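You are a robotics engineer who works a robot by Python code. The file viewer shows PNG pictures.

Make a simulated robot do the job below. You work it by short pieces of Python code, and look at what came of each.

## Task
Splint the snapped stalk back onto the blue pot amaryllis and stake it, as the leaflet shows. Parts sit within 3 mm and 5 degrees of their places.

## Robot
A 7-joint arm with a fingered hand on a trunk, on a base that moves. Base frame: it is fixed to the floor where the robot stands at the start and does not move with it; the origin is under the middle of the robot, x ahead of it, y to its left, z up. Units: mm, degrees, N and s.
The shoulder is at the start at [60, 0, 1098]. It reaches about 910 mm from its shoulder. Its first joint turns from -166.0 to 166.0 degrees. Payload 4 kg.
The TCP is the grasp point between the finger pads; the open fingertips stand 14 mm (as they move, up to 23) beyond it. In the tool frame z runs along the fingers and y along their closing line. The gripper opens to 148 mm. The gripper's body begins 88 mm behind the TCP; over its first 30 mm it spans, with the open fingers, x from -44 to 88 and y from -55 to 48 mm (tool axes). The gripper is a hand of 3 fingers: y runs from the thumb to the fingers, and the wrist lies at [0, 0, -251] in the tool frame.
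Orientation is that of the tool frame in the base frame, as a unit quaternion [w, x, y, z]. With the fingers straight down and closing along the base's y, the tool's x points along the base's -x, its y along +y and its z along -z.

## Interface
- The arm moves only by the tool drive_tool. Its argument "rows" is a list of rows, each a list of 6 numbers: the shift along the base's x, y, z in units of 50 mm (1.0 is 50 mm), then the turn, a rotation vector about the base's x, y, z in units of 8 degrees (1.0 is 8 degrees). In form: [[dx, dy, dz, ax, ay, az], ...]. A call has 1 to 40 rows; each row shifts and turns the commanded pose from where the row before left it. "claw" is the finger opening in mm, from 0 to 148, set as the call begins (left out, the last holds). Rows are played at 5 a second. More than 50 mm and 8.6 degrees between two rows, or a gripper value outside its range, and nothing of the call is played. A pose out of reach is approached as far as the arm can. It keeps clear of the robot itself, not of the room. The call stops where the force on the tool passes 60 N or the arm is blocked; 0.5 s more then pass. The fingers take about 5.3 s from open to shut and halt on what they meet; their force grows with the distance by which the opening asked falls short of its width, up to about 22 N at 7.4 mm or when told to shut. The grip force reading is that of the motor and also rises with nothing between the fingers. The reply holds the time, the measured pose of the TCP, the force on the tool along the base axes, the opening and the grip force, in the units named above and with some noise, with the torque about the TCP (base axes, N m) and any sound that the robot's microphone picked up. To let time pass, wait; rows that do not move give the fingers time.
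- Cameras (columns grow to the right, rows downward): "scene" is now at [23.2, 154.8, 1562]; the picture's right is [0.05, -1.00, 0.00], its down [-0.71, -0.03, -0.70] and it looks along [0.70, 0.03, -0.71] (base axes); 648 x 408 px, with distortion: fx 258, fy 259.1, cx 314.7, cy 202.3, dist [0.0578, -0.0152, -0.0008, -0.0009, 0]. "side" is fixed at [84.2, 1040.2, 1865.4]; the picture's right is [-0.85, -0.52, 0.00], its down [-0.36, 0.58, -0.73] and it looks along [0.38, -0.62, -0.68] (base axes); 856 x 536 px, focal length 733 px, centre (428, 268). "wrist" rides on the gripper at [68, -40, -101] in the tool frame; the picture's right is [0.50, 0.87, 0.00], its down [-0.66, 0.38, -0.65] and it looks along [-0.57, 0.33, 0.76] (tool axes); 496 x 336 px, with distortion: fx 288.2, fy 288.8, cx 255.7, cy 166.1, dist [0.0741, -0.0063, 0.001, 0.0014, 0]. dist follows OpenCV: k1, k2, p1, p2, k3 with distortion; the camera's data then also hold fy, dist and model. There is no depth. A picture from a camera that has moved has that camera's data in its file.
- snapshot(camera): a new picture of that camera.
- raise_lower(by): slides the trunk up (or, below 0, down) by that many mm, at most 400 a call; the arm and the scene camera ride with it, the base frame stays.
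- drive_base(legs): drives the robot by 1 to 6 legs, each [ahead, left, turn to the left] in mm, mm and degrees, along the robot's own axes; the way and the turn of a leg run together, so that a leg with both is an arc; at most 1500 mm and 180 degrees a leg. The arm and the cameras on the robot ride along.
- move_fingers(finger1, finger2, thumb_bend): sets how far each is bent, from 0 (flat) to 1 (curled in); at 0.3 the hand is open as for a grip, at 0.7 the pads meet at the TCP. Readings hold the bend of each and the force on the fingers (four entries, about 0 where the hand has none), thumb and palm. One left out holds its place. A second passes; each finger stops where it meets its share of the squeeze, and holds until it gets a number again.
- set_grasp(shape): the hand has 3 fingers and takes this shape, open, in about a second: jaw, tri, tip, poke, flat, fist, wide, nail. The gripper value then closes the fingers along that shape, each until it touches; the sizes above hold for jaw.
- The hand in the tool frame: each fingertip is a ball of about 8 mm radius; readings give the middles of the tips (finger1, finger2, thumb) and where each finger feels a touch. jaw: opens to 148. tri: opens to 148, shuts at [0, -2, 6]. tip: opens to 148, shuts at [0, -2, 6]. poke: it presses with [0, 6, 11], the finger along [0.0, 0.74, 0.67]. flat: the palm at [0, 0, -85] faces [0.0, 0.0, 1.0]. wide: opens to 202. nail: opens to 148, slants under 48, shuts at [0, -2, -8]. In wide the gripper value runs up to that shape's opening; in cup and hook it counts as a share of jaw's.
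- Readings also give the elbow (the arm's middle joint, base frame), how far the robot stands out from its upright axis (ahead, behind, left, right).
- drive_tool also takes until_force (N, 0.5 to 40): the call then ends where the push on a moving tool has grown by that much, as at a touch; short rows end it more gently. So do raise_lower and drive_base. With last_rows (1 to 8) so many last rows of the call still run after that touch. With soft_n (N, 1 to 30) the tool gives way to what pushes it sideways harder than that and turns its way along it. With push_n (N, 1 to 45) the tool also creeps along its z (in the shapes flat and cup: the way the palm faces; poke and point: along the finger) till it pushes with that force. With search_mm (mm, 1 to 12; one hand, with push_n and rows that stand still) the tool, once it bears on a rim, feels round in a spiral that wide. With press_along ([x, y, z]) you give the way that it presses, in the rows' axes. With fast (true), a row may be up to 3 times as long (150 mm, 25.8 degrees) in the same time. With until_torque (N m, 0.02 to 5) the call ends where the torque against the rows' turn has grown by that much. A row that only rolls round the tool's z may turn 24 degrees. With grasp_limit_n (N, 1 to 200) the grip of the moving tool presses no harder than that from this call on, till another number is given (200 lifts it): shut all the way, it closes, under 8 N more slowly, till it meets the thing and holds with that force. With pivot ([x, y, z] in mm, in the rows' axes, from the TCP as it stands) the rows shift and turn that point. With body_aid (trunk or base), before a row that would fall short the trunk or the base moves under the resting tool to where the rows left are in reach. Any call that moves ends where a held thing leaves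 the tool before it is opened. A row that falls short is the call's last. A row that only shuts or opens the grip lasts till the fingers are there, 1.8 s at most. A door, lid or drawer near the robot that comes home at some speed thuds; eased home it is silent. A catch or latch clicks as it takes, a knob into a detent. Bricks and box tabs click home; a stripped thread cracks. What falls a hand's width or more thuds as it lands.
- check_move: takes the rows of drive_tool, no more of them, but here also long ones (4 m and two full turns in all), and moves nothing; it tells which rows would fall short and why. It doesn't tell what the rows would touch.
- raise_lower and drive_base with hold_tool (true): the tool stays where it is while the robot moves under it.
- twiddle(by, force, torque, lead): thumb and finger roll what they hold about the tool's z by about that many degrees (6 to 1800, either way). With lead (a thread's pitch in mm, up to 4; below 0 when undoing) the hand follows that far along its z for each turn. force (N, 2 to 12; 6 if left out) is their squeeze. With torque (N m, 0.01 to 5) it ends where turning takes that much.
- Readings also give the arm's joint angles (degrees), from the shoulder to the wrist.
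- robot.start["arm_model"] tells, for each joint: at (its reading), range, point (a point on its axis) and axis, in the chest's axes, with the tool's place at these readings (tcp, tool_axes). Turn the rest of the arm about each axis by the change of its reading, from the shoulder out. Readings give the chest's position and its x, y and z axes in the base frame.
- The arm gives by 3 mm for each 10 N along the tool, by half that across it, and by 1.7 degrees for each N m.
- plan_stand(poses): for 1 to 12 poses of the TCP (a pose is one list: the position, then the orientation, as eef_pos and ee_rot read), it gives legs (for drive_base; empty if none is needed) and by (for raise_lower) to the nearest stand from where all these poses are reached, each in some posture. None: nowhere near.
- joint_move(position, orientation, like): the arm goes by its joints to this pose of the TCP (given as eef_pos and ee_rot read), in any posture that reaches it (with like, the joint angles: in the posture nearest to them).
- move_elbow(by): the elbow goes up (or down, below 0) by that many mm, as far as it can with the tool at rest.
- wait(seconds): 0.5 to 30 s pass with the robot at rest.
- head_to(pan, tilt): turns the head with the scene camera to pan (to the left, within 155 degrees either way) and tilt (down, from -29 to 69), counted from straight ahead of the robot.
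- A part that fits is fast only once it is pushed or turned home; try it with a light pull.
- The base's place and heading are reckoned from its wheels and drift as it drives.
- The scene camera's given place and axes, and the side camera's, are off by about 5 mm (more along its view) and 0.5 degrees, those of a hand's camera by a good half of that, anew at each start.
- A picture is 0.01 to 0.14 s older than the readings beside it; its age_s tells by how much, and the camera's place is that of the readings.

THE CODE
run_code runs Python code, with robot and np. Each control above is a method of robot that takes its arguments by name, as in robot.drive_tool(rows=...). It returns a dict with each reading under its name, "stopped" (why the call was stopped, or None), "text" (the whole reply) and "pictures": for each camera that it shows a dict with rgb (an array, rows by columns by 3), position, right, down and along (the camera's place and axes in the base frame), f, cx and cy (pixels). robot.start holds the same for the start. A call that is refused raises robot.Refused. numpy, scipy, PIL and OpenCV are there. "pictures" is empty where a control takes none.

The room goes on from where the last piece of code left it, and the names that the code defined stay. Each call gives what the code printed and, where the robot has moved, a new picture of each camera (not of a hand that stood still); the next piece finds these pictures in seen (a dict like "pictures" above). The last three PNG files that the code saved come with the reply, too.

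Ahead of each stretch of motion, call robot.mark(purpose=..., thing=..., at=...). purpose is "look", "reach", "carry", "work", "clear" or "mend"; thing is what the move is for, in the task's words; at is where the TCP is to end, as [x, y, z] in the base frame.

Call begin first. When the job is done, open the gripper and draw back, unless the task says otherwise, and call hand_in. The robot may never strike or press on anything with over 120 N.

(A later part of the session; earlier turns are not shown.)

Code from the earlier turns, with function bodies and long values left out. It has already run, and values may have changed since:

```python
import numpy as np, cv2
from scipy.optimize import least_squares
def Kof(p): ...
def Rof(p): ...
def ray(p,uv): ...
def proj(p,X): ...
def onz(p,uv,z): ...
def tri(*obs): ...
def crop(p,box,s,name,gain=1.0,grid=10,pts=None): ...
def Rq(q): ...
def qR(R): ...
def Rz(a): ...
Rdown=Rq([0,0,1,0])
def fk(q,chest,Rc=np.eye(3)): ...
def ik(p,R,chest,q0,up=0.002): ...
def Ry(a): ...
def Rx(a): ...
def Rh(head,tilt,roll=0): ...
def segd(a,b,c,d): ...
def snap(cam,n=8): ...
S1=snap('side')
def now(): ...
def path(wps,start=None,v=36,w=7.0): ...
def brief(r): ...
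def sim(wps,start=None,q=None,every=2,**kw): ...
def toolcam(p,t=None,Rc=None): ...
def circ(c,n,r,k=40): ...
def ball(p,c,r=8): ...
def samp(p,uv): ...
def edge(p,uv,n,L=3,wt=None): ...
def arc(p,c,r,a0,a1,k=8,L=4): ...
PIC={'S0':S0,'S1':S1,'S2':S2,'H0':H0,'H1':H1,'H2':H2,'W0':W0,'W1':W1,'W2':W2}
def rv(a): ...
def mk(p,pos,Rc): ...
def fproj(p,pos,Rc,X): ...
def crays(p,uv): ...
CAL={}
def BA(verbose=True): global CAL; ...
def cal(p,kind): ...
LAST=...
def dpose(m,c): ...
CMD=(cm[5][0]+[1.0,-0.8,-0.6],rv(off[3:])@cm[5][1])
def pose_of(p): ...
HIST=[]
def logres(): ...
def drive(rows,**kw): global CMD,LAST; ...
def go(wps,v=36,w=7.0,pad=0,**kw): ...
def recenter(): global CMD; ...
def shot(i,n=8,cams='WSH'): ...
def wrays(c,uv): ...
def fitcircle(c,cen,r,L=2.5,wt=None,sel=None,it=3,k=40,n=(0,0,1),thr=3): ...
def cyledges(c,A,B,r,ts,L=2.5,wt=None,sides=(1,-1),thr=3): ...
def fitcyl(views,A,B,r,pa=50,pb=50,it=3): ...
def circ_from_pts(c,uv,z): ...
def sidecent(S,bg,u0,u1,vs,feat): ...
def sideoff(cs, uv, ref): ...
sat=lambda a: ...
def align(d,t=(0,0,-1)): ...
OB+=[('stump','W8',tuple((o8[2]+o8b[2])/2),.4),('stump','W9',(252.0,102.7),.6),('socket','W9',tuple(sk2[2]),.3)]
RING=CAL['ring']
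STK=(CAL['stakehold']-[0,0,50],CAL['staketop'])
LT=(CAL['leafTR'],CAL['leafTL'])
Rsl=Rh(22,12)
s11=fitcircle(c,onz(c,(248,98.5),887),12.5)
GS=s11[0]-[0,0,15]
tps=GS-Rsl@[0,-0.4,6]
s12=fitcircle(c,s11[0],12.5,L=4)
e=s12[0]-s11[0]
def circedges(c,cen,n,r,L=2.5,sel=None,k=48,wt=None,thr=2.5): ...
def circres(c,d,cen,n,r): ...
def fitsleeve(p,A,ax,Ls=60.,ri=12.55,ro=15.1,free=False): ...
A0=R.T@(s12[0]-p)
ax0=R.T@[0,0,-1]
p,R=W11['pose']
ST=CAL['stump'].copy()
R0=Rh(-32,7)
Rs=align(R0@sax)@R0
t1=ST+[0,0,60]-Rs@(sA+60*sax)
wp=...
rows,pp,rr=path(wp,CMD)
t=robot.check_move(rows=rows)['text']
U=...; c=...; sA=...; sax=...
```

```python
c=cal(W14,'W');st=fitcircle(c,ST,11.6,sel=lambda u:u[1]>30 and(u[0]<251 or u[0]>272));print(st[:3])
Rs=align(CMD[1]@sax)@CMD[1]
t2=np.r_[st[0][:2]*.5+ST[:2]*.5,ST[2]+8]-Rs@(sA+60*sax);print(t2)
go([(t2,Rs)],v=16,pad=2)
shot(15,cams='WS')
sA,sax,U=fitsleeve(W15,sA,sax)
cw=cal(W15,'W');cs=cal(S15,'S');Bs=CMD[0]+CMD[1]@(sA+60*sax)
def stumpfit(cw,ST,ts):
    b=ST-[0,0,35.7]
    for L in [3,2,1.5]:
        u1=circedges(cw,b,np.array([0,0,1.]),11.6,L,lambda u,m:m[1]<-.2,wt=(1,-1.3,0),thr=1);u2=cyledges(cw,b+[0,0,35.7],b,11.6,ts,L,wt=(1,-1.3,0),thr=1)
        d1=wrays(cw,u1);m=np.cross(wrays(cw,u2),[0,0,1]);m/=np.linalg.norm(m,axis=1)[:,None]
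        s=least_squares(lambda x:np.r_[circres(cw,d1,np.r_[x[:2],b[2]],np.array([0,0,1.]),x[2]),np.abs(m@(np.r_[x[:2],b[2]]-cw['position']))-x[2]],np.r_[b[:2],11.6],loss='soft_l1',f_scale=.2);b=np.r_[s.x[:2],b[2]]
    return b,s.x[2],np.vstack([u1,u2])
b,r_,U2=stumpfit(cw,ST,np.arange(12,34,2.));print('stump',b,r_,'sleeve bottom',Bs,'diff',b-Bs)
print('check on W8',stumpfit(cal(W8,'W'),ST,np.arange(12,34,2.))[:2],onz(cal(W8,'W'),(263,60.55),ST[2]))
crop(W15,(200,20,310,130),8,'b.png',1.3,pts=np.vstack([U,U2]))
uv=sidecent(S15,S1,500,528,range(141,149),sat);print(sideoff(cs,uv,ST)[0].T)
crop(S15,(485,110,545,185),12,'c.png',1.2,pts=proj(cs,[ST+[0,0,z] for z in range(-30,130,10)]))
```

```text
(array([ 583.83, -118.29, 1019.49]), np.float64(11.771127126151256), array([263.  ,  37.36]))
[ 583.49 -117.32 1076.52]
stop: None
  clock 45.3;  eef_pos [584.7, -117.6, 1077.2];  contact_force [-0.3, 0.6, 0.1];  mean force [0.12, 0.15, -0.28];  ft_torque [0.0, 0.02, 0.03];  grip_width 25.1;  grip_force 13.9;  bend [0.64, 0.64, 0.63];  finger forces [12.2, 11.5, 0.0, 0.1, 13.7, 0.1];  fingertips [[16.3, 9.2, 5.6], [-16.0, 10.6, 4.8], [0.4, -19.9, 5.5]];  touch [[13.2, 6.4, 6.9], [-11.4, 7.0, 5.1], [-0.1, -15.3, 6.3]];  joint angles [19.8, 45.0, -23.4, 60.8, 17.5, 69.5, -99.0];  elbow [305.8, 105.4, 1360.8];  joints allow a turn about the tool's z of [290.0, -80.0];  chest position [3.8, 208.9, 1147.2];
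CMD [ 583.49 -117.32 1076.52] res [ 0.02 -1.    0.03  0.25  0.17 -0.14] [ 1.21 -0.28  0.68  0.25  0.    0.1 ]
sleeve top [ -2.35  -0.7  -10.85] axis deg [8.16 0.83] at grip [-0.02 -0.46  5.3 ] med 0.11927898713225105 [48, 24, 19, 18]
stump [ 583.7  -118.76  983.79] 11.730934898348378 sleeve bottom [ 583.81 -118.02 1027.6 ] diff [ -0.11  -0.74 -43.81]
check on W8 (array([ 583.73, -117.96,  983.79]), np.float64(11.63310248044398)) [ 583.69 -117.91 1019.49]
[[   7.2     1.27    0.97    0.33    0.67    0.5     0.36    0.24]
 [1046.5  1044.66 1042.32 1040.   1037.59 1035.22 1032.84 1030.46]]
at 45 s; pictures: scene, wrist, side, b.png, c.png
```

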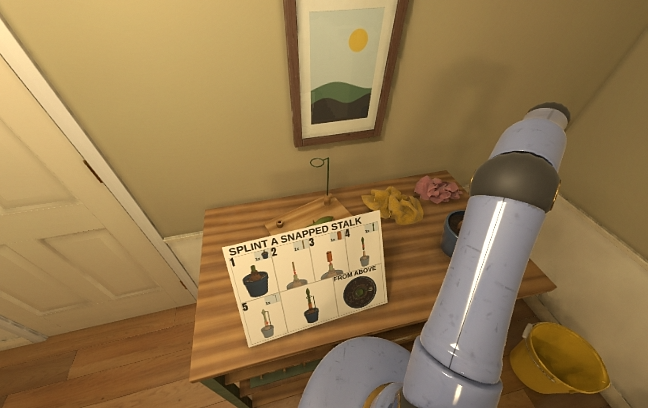

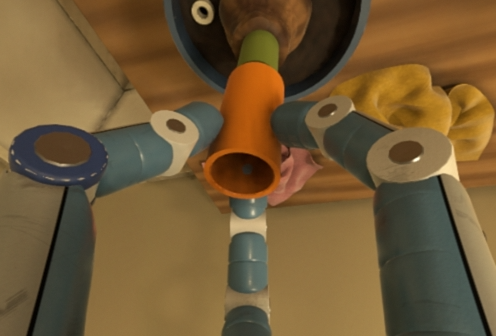

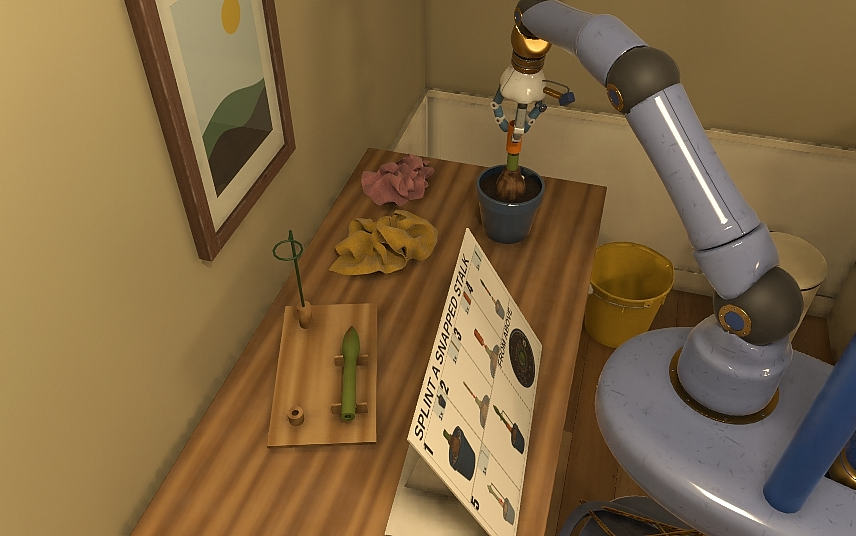

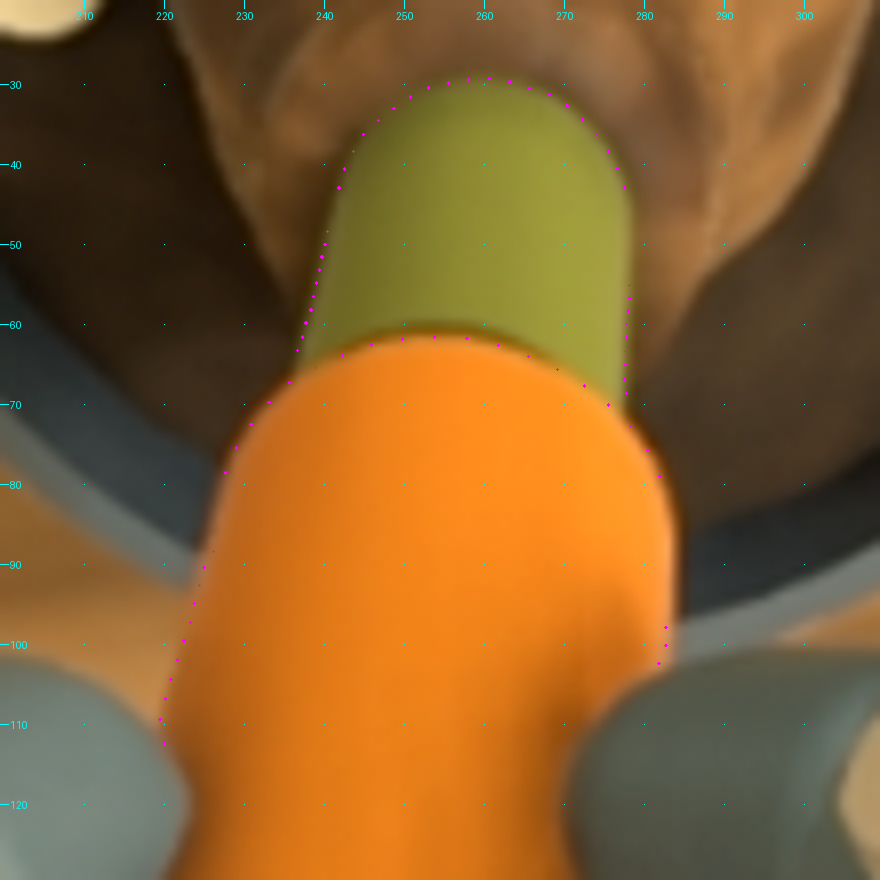

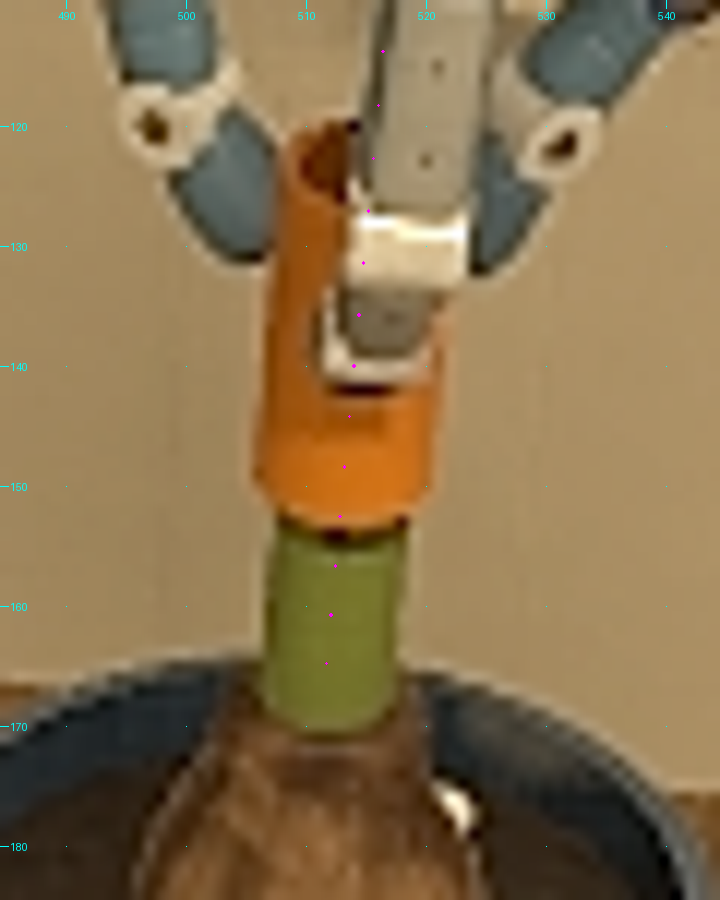

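```python
robot.mark(purpose='work',thing='orange sleeve onto the stump',at=(CMD[0]+[-.1,-.7,-44]).tolist())
z0=CMD[0].copy()
rows=[[-0.1/50,-0.7/50,-2/50,0,0,0]]+[[0,0,-2.5/50,0,0,0]]*5+[[0,0,-4/50,0,0,0]]*6+[[0,0,-2/50,0,0,0]]*8
drive(rows,until_force=6)
print(CMD[0]-z0)
shot(16,cams='WS')
crop(W16,(180,20,320,210),6,'a.png',1.2)
crop(S16,(485,110,545,185),12,'c.png',1.2)
```

```text
stop: stopped in row 17: the force on the tool changed by as much as was asked; the commanded pose now lies on the row's line, as far along as the tool got
  clock 49.3;  eef_pos [582.1, -117.8, 1031.9];  contact_force [0.3, 0.3, 2.5];  ft_torque [0.02, -0.05, -0.03];  grip_width 25.7;  grip_force 13.2;  bend [0.64, 0.64, 0.63];  finger forces [13.2, 12.1, 0.0, 0.1, 14.7, 0.1];  fingertips [[17.0, 10.5, 5.2], [-16.0, 10.6, 4.8], [0.1, -19.7, 5.3]];  touch [[12.6, 6.5, 6.3], [-11.4, 8.0, 4.6], [-0.3, -14.4, 5.5]];  joint angles [19.8, 46.5, -22.2, 65.8, 17.8, 62.9, -99.8];  elbow [309.8, 105.0, 1354.1];  joints allow a turn about the tool's z of [290.0, -100.0];  chest position [3.8, 209.0, 1147.2];  stopped in row 17 the force on the tool changed by as much as was asked; the commanded pose now lies on the row's line, as far along as the tool got;
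planned [ 583.39 -118.02 1022.02]
CMD [ 582.52 -117.22 1032.33] res [ 0.42  0.58  0.43 -0.    0.05 -0.09] [-0.42 -0.58 -0.43  0.   -0.05  0.09]
[ -0.98   0.1  -44.19]
at 49 s; pictures: scene, wrist, side, a.png, c.png
```

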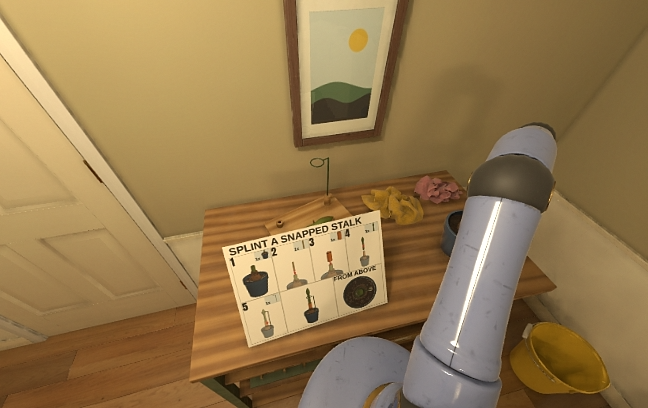

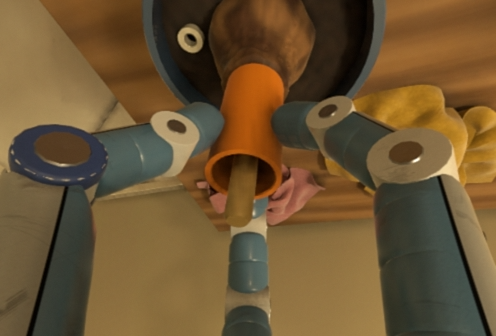

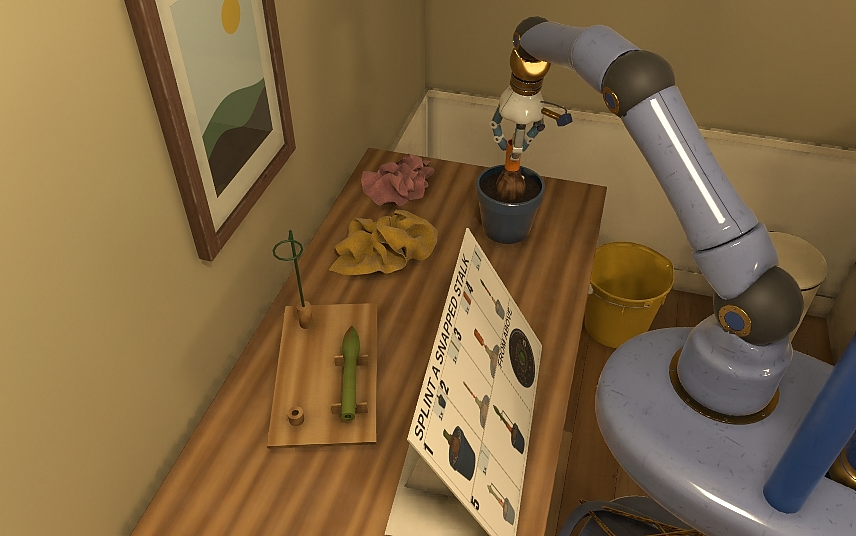

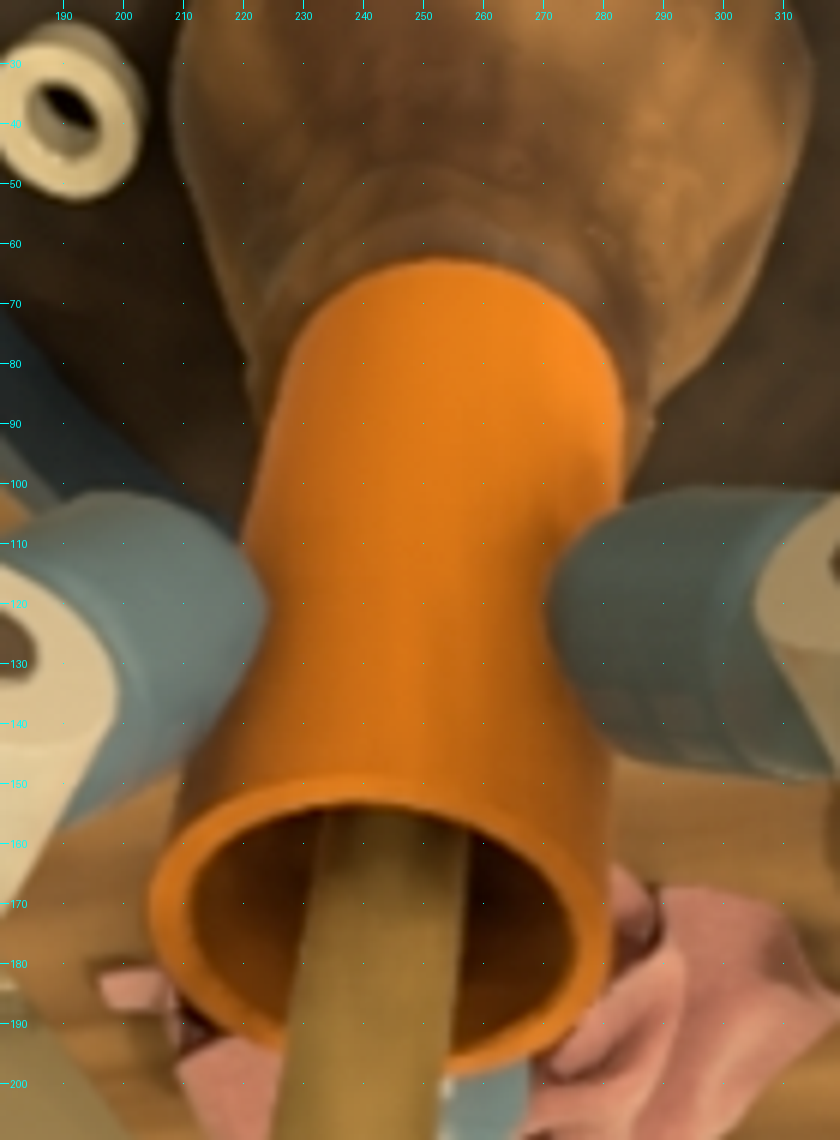

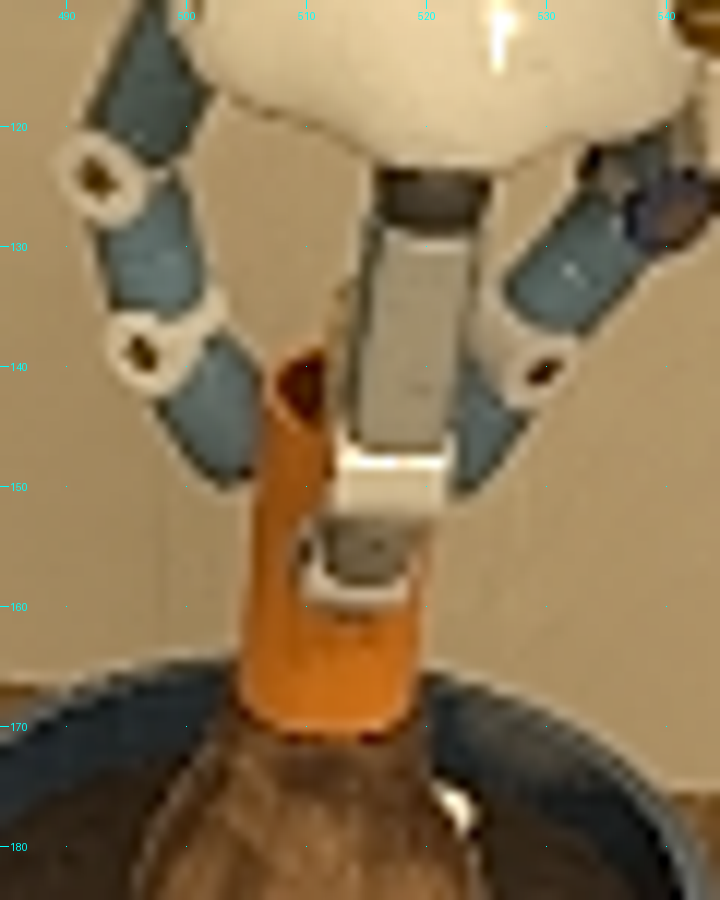

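```python
c=cal(W16,'W');k16=fitcircle(c,CAL['socket'],4.0,L=3);c=cal(W15,'W');k15=fitcircle(c,CAL['socket'],4.0,L=3);print(k16[:3],k15[:3])
cs=cal(S14,'S');bt=CAL['budtip'];print('bud',bt)
ce=onz(cs,(347.8,415.8),bt[2]);print('cut end',ce,np.linalg.norm(ce-bt))
dS=(bt-ce)/np.linalg.norm(bt-ce);hS=np.degrees(np.arctan2(dS[1],dS[0]));print(hS)
for uv in [(334,356.3),(367,355),(331,404),(366,402.5)]:
    X=onz(cs,uv,bt[2]-2);print('cradle',(X-ce)@dS,np.cross(dS,X-ce)[2])
print([(onz(cs,uv,827)-ce)@dS for uv in [(335,365),(366,364.5),(332,413),(366,412)]])
GK=ce+dS*81
Rk=Rz(hS)@Rx(8)@Rdown@Rz(180);tk=GK-Rk@[0,-6.5,6];print(tk,Rk[:,2])
def sim2(wps,start=None,q=None,every=2,**kw):
    rows,pp,rr=path(wps,start or CMD,**kw);q=np.array(LAST['joint angles']) if q is None else q;ch=np.array(LAST['chest position'])
    ringp=circ(RING,[0,0,1],22,24);stk=STK[0]+(STK[1]-STK[0])*np.linspace(0,1,40)[:,None];O=np.vstack([ringp,stk])
    a=np.linspace(0,1,40)[:,None];bk=(np.array([551,220,820]),np.array([413,616,820]))
    LF=np.vstack([(LT[0]*(1-b)+bk[0]*b)*(1-a)+(LT[1]*(1-b)+bk[1]*b)*a for b in np.linspace(0,1,20)])
    er=np.array([.866,-.5,0]);et=np.array([.5,.866,0])
    HP=[(er*r+et*t+[0,0,z],10) for r,z in [(85,-100),(104,-112),(100,-128)] for t in(-12,12)]+[([0,0,-105],48),([0,0,-140],35),([0,0,-180],33),([0,0,-220],33),([0,0,-251],40)]
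    for az in (30,150,270):
        e=np.array([np.cos(np.radians(az)),np.sin(np.radians(az)),0]);HP+=[(e*32+[0,0,6],9),(e*46+[0,0,-6],12),(e*56+[0,0,-35],13),(e*45+[0,0,-65],11)]
    HC=np.array([h[0] for h in HP],float);HR=np.array([h[1] for h in HP])
    for i,(p,R) in enumerate(zip(pp,rr)):
        q,e,pts=ik(p,R,ch,q)
        if i%every and i!=len(pp)-1: continue
        X=p+HC@R.T;d=lambda O:(np.linalg.norm(X[:,None]-O[None],axis=2)-HR[:,None]).min()
        print(i,p.round(0),q.round(0),round(e,1),'fore-leaf',round(segd(pts[3],pts[5],*LT)-40),'hand-leaf',round(d(LF)),'hand-stake',round(d(O)))
    if start is None and len(rows)<=40: print(len(rows),robot.check_move(rows=rows)['text'])
    return q
def Rv(xh,head=0,tilt=0): return Rz(head)@Ry(-tilt)@Rz(-head)@Rz(xh)@Rdown@Rz(180)
wpk=[(CMD[0]+[0,0,62],None),([605,-50,1110],Rv(105,-25,7)),([630,70,1075],Rv(45,-10,7)),([632,200,1020],Rv(-10,10,7)),([615,330,960],Rv(-48,30,8)),(tk+[-8,-8,55],Rk)]
qk=sim2(wpk+[(tk,Rk)],w=8)
```

```text
(array([ 581.44, -164.83,  930.22]), np.float64(4.0649433860348685), array([189.99,  39.73])) (array([ 582.29, -166.35,  930.22]), np.float64(4.144594234412686), array([202.16,  12.32]))
bud [687.46 317.61 851.7 ]
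cut end [573.79 487.76 851.7 ] 204.62838060689728
-56.25370448595221
cradle 131.5136537799182 29.745152567085043
cradle 131.93160826723496 -29.43143691311822
cradle 26.78249931367501 29.502783681372755
cradle 27.286316971551784 -29.61491478173498
[np.float64(130.08800298492255), np.float64(128.76919274306033), np.float64(24.699115800088055), np.float64(24.213370102627454)]
[612.74 416.36 856.73] [ 0.12  0.08 -0.99]
0 [ 583. -117. 1032.] [ 32.  45.  -0.  66.  -1.  61. -90.] 0.0 fore-leaf 294 hand-leaf 262 hand-stake 456
2 [ 583. -117. 1068.] [ 32.  43.  -0.  62.  -1.  67. -90.] 0.0 fore-leaf 310 hand-leaf 261 hand-stake 457
4 [ 588. -103. 1104.] [ 31.  42.  -0.  58.  -0.  72. -79.] 0.0 fore-leaf 319 hand-leaf 251 hand-stake 439
6 [ 596.  -79. 1108.] [ 28.  41.  -0.  59.  -0.  73. -61.] 0.0 fore-leaf 312 hand-leaf 233 hand-stake 406
8 [ 604.  -53. 1110.] [ 26.  40.  -0.  60.   0.  73. -42.] 0.0 fore-leaf 303 hand-leaf 203 hand-stake 375
10 [ 612.  -24. 1107.] [ 23.  39.  -0.  62.   0.  71. -24.] 0.0 fore-leaf 291 hand-leaf 174 hand-stake 345
12 [ 620.    6. 1098.] [20. 39. -0. 65.  0. 70. -5.] 0.0 fore-leaf 276 hand-leaf 153 hand-stake 315
14 [ 627.   38. 1087.] [17. 38. -0. 68.  1. 67. 14.] 0.0 fore-leaf 257 hand-leaf 142 hand-stake 273
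16 [ 630.   74. 1074.] [14. 38. -0. 71.  1. 64. 33.] 0.0 fore-leaf 236 hand-leaf 106 hand-stake 235
18 [ 631.  109. 1060.] [10. 37. -0. 74.  1. 62. 52.] 0.0 fore-leaf 215 hand-leaf 87 hand-stake 201
20 [ 632.  144. 1045.] [ 7. 37. -0. 77.  1. 59. 71.] 0.0 fore-leaf 193 hand-leaf 89 hand-stake 173
22 [ 632.  183. 1027.] [ 3. 38. -0. 79.  2. 56. 90.] 0.0 fore-leaf 172 hand-leaf 65 hand-stake 146
24 [ 630.  228. 1008.] [ -1.  39.  -0.  82.   2.  53. 110.] 0.0 fore-leaf 152 hand-leaf 39 hand-stake 115
26 [623. 276. 986.] [ -6.  40.  -0.  84.   3.  49. 129.] 0.0 fore-leaf 136 hand-leaf 48 hand-stake 90
28 [614. 337. 956.] [-12.  42.  -0.  85.   4.  45. 149.] 0.0 fore-leaf 116 hand-leaf 61 hand-stake 62
30 [605. 400. 924.] [-19.  47.  -0.  83.   3.  42. 162.] 0.0 fore-leaf 97 hand-leaf 73 hand-stake 38
32 [610. 416. 868.] [-20.  54.  -0.  80.   3.  38. 164.] 0.0 fore-leaf 62 hand-leaf 75 hand-stake 61
33 [613. 416. 857.] [-20.  56.  -0.  79.   3.  37. 164.] 0.0 fore-leaf 56 hand-leaf 75 hand-stake 70
33 every row is in reach
fingertips at the last pose, as now bent (base frame): [[615.0, 396.0, 849.0], [596.0, 425.0, 850.0], [630.0, 427.0, 854.0]]
at 49 s; pictures: scene, wrist, side
```

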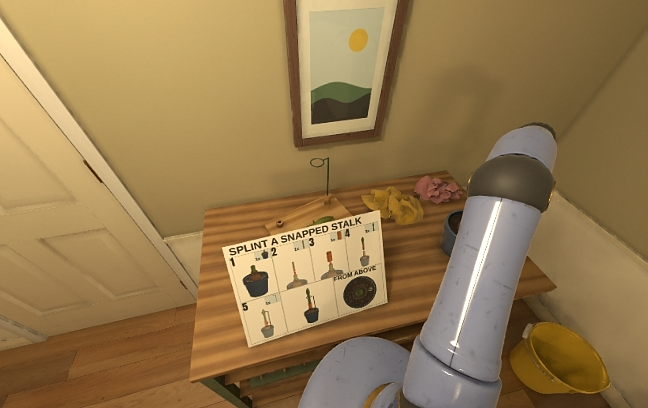

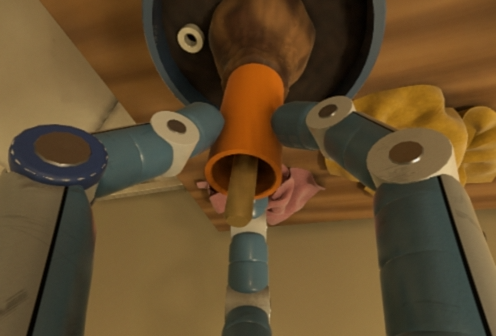

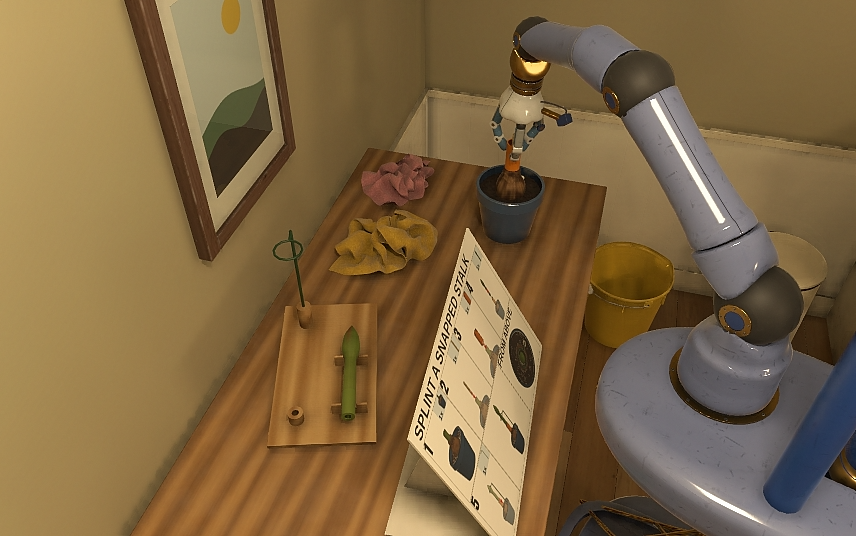

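```python
Rk=Rz(hS)@Rx(6)@Rdown@Rz(180);tk=GK-Rk@[0,-6.5,6]
robot.mark(purpose='clear',thing='orange sleeve',at=(CMD[0]+[0,0,62]).tolist())
drive([[0]*6]*2,claw=44)
if LAST['grip_width']>38 and max(LAST['finger forces'])<0.6:
    recenter();shot(17,cams='W')
    wpk=[(CMD[0]+[0,0,64],None),([605,-50,1112],Rv(105,-25,7)),([633,70,1075],Rv(45,-10,7)),([638,200,1020],Rv(-10,10,7)),([615,330,960],Rv(-48,30,7)),(tk+[-8,-8,50],Rk)]
    robot.mark(purpose='reach',thing='snapped stalk',at=tk.tolist())
    HIST.clear();go(wpk,w=8,claw=54,pad=2);recenter()
shot(18)
c=cal(W18,'W');crop(W18,(0,0,496,336),3,'a.png',1.3,grid=20,pts=proj(c,circ(ce,dS,11.6)))
crop(S18,(280,300,400,450),7,'c.png',1.2)
```

```text
stop: None
  clock 50.6;  eef_pos [582.1, -118.2, 1031.3];  contact_force [0.0, -0.1, -0.2];  mean force [0.09, -0.08, 1.18];  ft_torque [-0.01, 0.02, -0.01];  grip_width 44.0;  grip_force 0.0;  bend [0.58, 0.58, 0.58];  finger forces [0.0, 0.1, 0.0, 0.1, 0.1, 0.0];  fingertips [[26.6, 14.4, 6.0], [-25.5, 14.7, 5.9], [-0.4, -29.6, 5.0]];  joint angles [19.8, 46.5, -22.2, 65.8, 17.8, 62.9, -99.8];  elbow [309.8, 105.0, 1354.1];  joints allow a turn about the tool's z of [290.0, -100.0];  chest position [3.9, 208.9, 1147.2];
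CMD [ 582.52 -117.22 1032.33] res [-0.4  -1.61 -0.27  0.02  0.24 -0.17] [-0.42 -0.98 -1.03  0.04  0.06 -0.02]
recentered by [-0.2  -0.65 -0.32  0.01  0.07 -0.05] 4
stop: None
  clock 57.5;  eef_pos [605.9, 408.0, 907.4];  contact_force [-0.8, 0.8, 0.3];  mean force [0.05, 0.21, -0.05];  ft_torque [-0.01, -0.03, 0.02];  grip_width 55.2;  grip_force 0.0;  bend [0.55, 0.55, 0.55];  finger forces [0.0, 0.0, 0.0, 0.0, 0.0, 0.1];  fingertips [[30.5, 17.8, 5.8], [-30.3, 17.3, 6.0], [0.0, -35.6, 6.1]];  joint angles [-49.1, 61.6, -50.5, 80.1, 54.9, 57.7, 133.0];  elbow [286.6, 422.8, 1286.3];  joints allow a turn about the tool's z of [40.0, -360.0];  chest position [3.9, 209.0, 1147.4];
CMD [604.89 408.46 906.98] res [ 0.88 -0.84  0.85 -0.31 -0.15  0.27] [ 1.01 -0.46  0.42 -0.26 -0.19  0.49]
recentered by [ 0.94 -0.65  0.63 -0.29 -0.17  0.38] 2
at 58 s; pictures: scene, wrist, side, a.png, c.png
```

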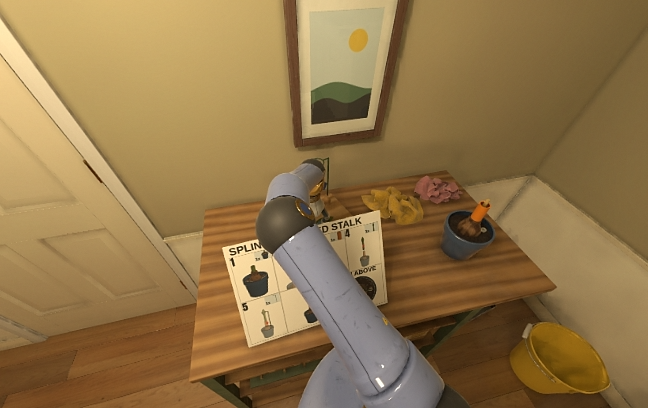

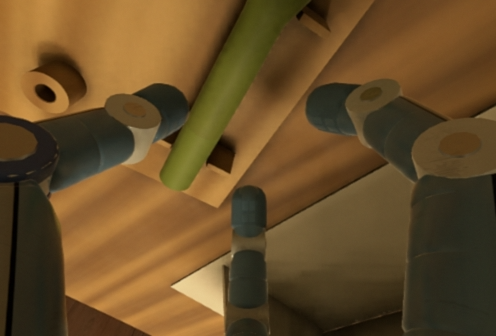

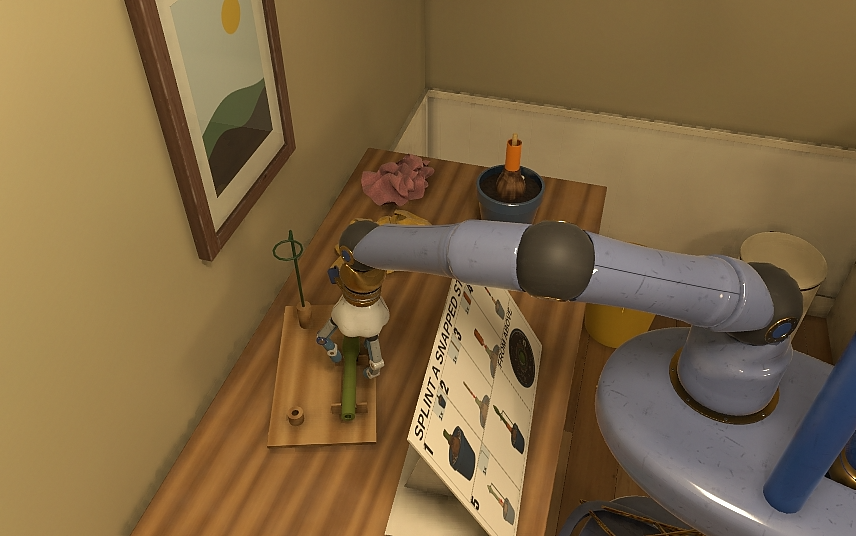

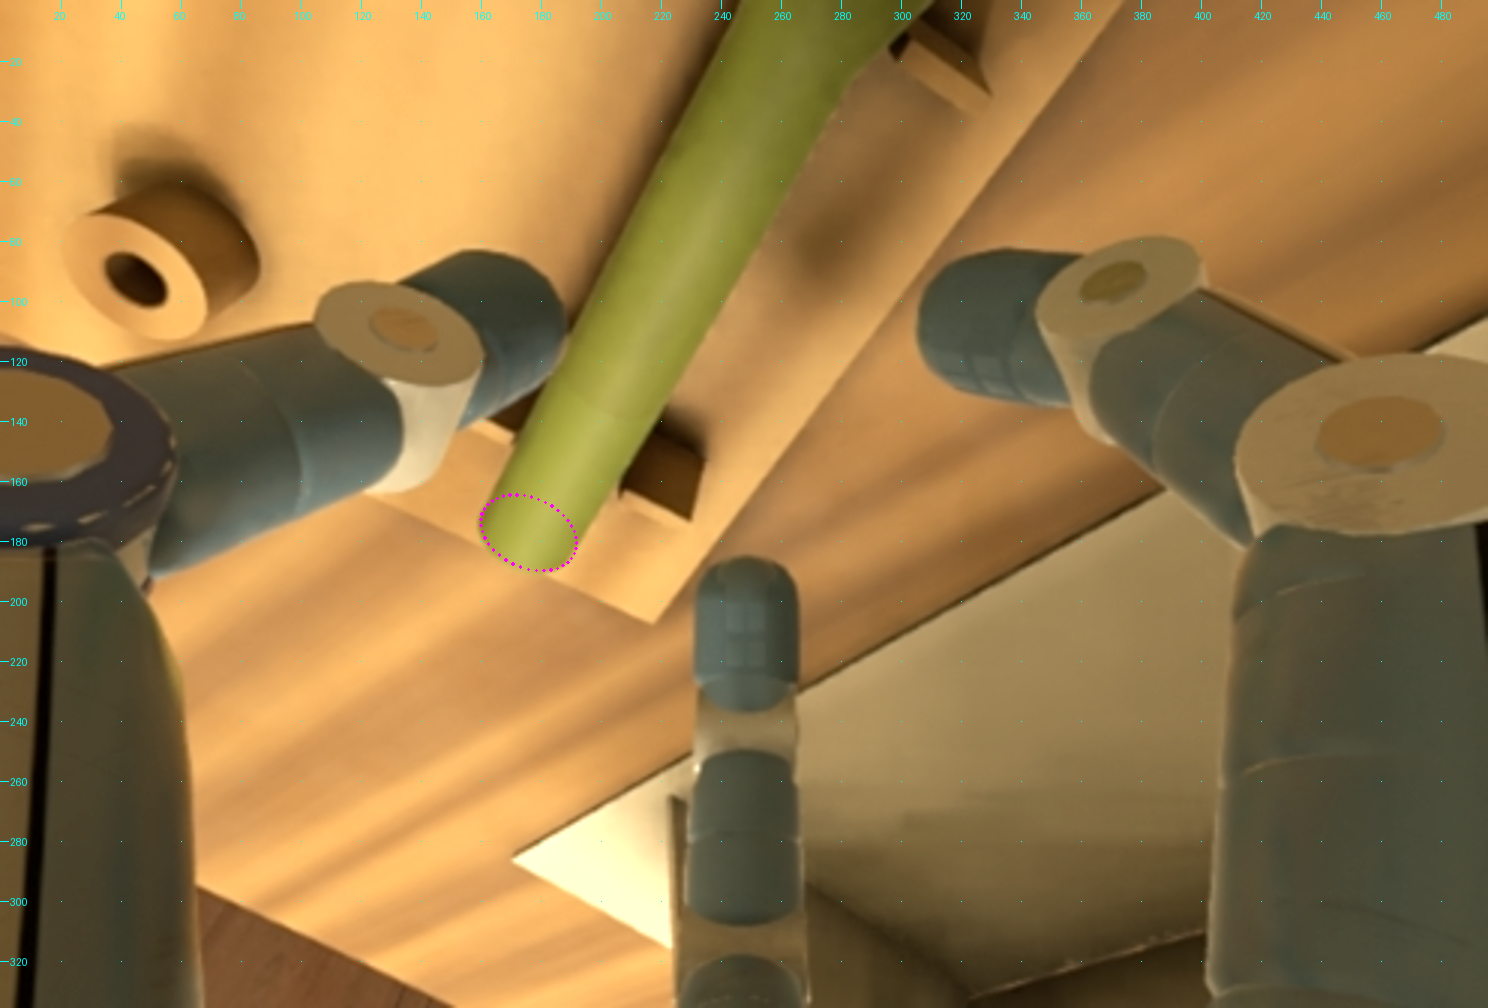

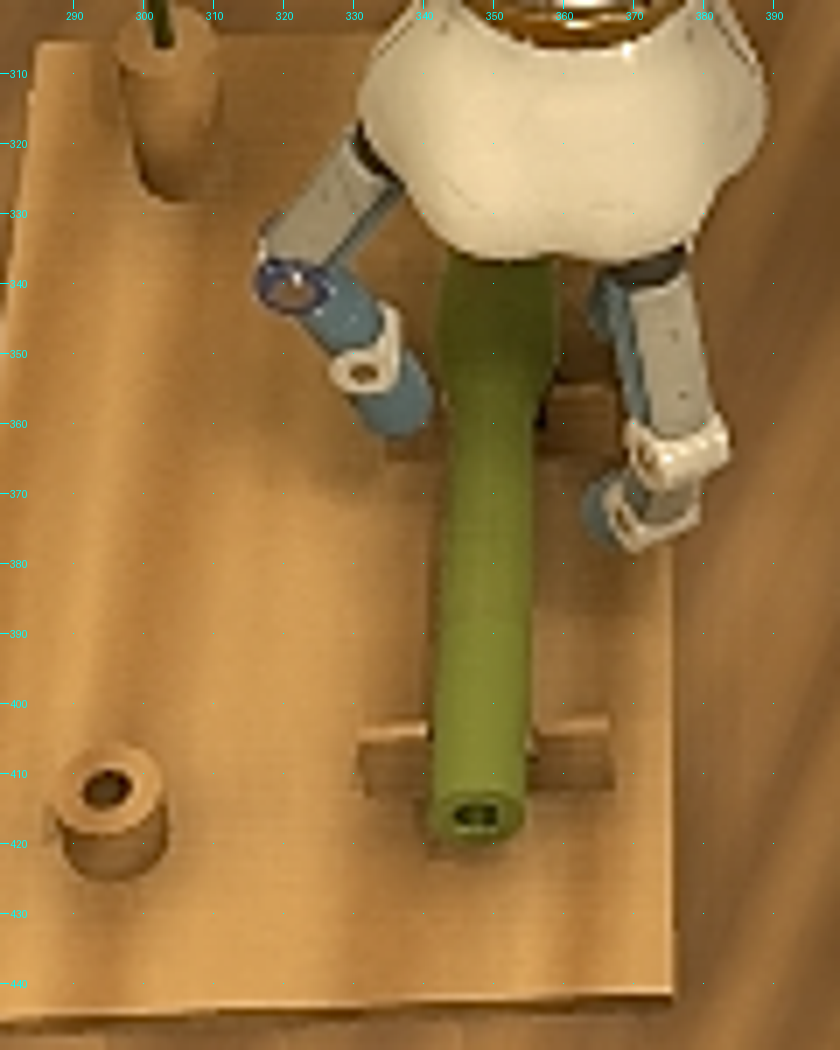

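```python
def armnow():
    p,R,pts=fk(np.array(LAST['joint angles']),np.array(LAST['chest position']));return pts
pts=armnow();print(pts[3],pts[5],segd(pts[3],pts[5],*LT),segd(pts[3]+[10,10,-35],pts[5]+[8,8,-50],*LT))
c=cal(W18,'W');ph=fitcircle(c,onz(c,(45,92.5),847.4),5.6);print(ph[:3],CAL['pinhold'])
PIC.update(W18=W18,W11=W11,W12=W12,W15=W15,W16=W16,W14=W14)
OB+=[('pinhold','W18',tuple(ph[2]),.3),('trayC','W18',(217,207.5),.5),('sleeve','W11',tuple(s11[2]),.3),('sleeve','W12',tuple(s12[2]),.3),('socket','W15',tuple(k15[2]),.3),('socket','W16',tuple(k16[2]),.3),('stump','W14',tuple(st[2]),.4)]
BA(['wt','wr','pinhold','trayC','budtip','stump','socket','eW18','ring','staketop','stakehold'])
c=cal(W18,'W');cs=cal(S14,'S')
A,B,rs,uvs=fitcyl([dict(c=c,ts=np.arange(4,120,3.),L=3,wt=(1,-1.3,0)),dict(c=cs,ts=np.arange(10,120,3.),L=2,wt=(1,-1.3,0))],ce,ce+dS*120,11.6);print(A,B,rs,np.degrees(np.arctan2(*(B-A)[[1,0]])))
print('cradle top corners',tri((c,(330,31.5)),(cs,(367,354.3))),tri((c,(229.7,173.2)),(cs,(366.3,402))))
for uv in [(330,31.5),(323,39),(229.7,173.2)]: print((onz(c,uv,849)-ce)@dS)
```

```text
[ 286.35  422.64 1287.2 ] [ 583.02  397.17 1156.03] 119.62040783920686 84.40351508083545
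(array([656.05, 527.46, 847.4 ]), np.float64(5.7758344928373075), array([45.  , 93.04])) [656.55 525.51 847.48]
res trayD H1 [-0.63 -1.42]
res tabFL W3 [-0.95  1.14]
sil W0 1 [-0.28 -0.12 -0.34  2.36 -0.17 -0.09  0.47 -0.31]
sil S1 0 [ 0.39  0.28 -0.29 -0.91 -0.46  0.47]
sil S2 0 [ 0.76  0.16  1.19  0.83  0.12 -0.56]
sil S2 2 [-0.38  0.14 -0.83 -0.38  0.25 -0.02]
sil W3 1 [-1.19 -0.86 -0.57 -0.5   0.03  0.78  1.08  1.11]
sil S3 1 [-1.39 -0.15  0.28  0.8   1.93 -1.3 ]
sil S3 0 [-1.48  0.38  2.9   0.34  0.46 -0.25]
sil S3 2 [ 2.82 -0.14 -0.18 -0.55 -0.23 -0.84]
wt [-1.24  4.8   7.11] +- [0.29 0.22 0.9 ]
wr [-0.05 -0.28 -0.19] +- [0.08 0.09 0.07]
eW18 [ 0.08 -0.24 -0.27 -0.02 -0.   -0.01] +- [0.41 0.47 0.49 0.08 0.08 0.08]
budtip [687.24 317.61 851.93] +- [1.48 1.23 1.98]
pinhold [656.16 525.62 848.37] +- [0.41 0.47 1.1 ]
ring [ 750.45  385.27 1062.24] +- [0.76 0.56 1.05]
socket [ 582.27 -165.    930.08] +- [0.87 0.64 2.02]
stakehold [778.59 343.15 877.13] +- [0.99 0.68 1.35]
staketop [ 777.22  346.18 1063.38] +- [1.34 1.   1.42]
stump [ 583.93 -118.1  1019.4 ] +- [0.74 0.36 1.4 ]
trayC [516.43 492.13 827.65] +- [0.68 0.65 1.14]
[573.88 487.81 857.71] [641.17 388.45 850.61] [10.91 10.58] -55.8927084872348
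cradle top corners (array([622.18, 361.96, 852.27]), [array([0.1, 0. ]), array([-0.,  0.])]) (array([563.14, 449.24, 852.77]), [array([0.2, 0.1]), array([-0.1,  0. ])])
131.05629144504738
126.69945815619198
23.008200111892553
at 58 s; pictures: none, as the robot has not moved
```

```python
c=cal(W18,'W')
u=cyledges(c,ce,ce+dS,11.5,np.arange(4,112,3.),3,wt=(1,-1.3,0));ue=circedges(c,ce,dS,11.5,2.5,lambda u,m:m[1]>.5,wt=(1,-1.3,0));d=wrays(c,u);de=wrays(c,ue)
def f(x):
    a=np.r_[x[:2],852];n=np.array([np.cos(x[2]),np.sin(x[2]),0]);m=np.cross(d,n);m/=np.linalg.norm(m,axis=1)[:,None]
    return np.r_[np.abs(m@(a-c['position']))-x[3],circres(c,de,a,n,x[3])]
s=least_squares(f,[ce[0],ce[1],np.radians(hS),11.5],loss='soft_l1',f_scale=.2);print(s.x,np.degrees(s.x[2]),np.median(np.abs(s.fun)))
ce2=np.r_[s.x[:2],852];hS2=(np.degrees(s.x[2])+hS)/2;dS2=np.array([np.cos(s.x[2]),np.sin(s.x[2]),0]);GK=ce2+78*dS2
Rk=Rz(hS2)@Rx(3)@Rdown@Rz(180);tk=GK-Rk@[0,-7.2,5.5];print(tk)
robot.mark(purpose='reach',thing='snapped stalk',at=tk.tolist())
go([(tk-Rk[:,2]*26,Rk),(tk,Rk)],v=14,claw=46,pad=2)
shot(19,cams='WS');pts=armnow();print('forearm',segd(pts[3],pts[5],*LT))
c=cal(W19,'W');crop(W19,(60,0,440,300),3,'a.png',1.3,grid=20,pts=np.vstack([proj(c,circ(ce2,dS2,11.5)),proj(c,circ(GK,dS2,11.5))]))
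crop(S19,(300,320,400,440),8,'c.png',1.2)
```

```text
[573.24 488.78  -0.98  11.11] -55.969424637340204 0.3027083298696489
[610.68 419.97 857.12]
stop: None
  clock 59.3;  eef_pos [609.9, 420.6, 856.9];  contact_force [-0.4, 0.7, -0.4];  mean force [-0.16, 0.1, 0.21];  ft_torque [-0.01, -0.02, 0.03];  grip_width 45.3;  grip_force 0.0;  bend [0.58, 0.58, 0.58];  finger forces [0.0, 0.0, 0.1, 0.1, 0.0, 0.1];  fingertips [[27.1, 14.3, 6.2], [-25.4, 15.1, 5.9], [0.4, -30.7, 5.1]];  joint angles [-47.2, 69.8, -49.4, 72.2, 56.4, 59.5, 137.0];  elbow [303.4, 425.7, 1239.8];  joints allow a turn about the tool's z of [40.0, -360.0];  chest position [3.9, 209.1, 1147.3];
CMD [610.68 419.97 857.12] res [ 0.85  2.4  -1.22  0.03  0.01 -0.27] [-0.78  0.63 -0.22  0.07  0.14 -0.25]
forearm 85.33894913916646
at 59 s; pictures: scene, wrist, side, a.png, c.png
```

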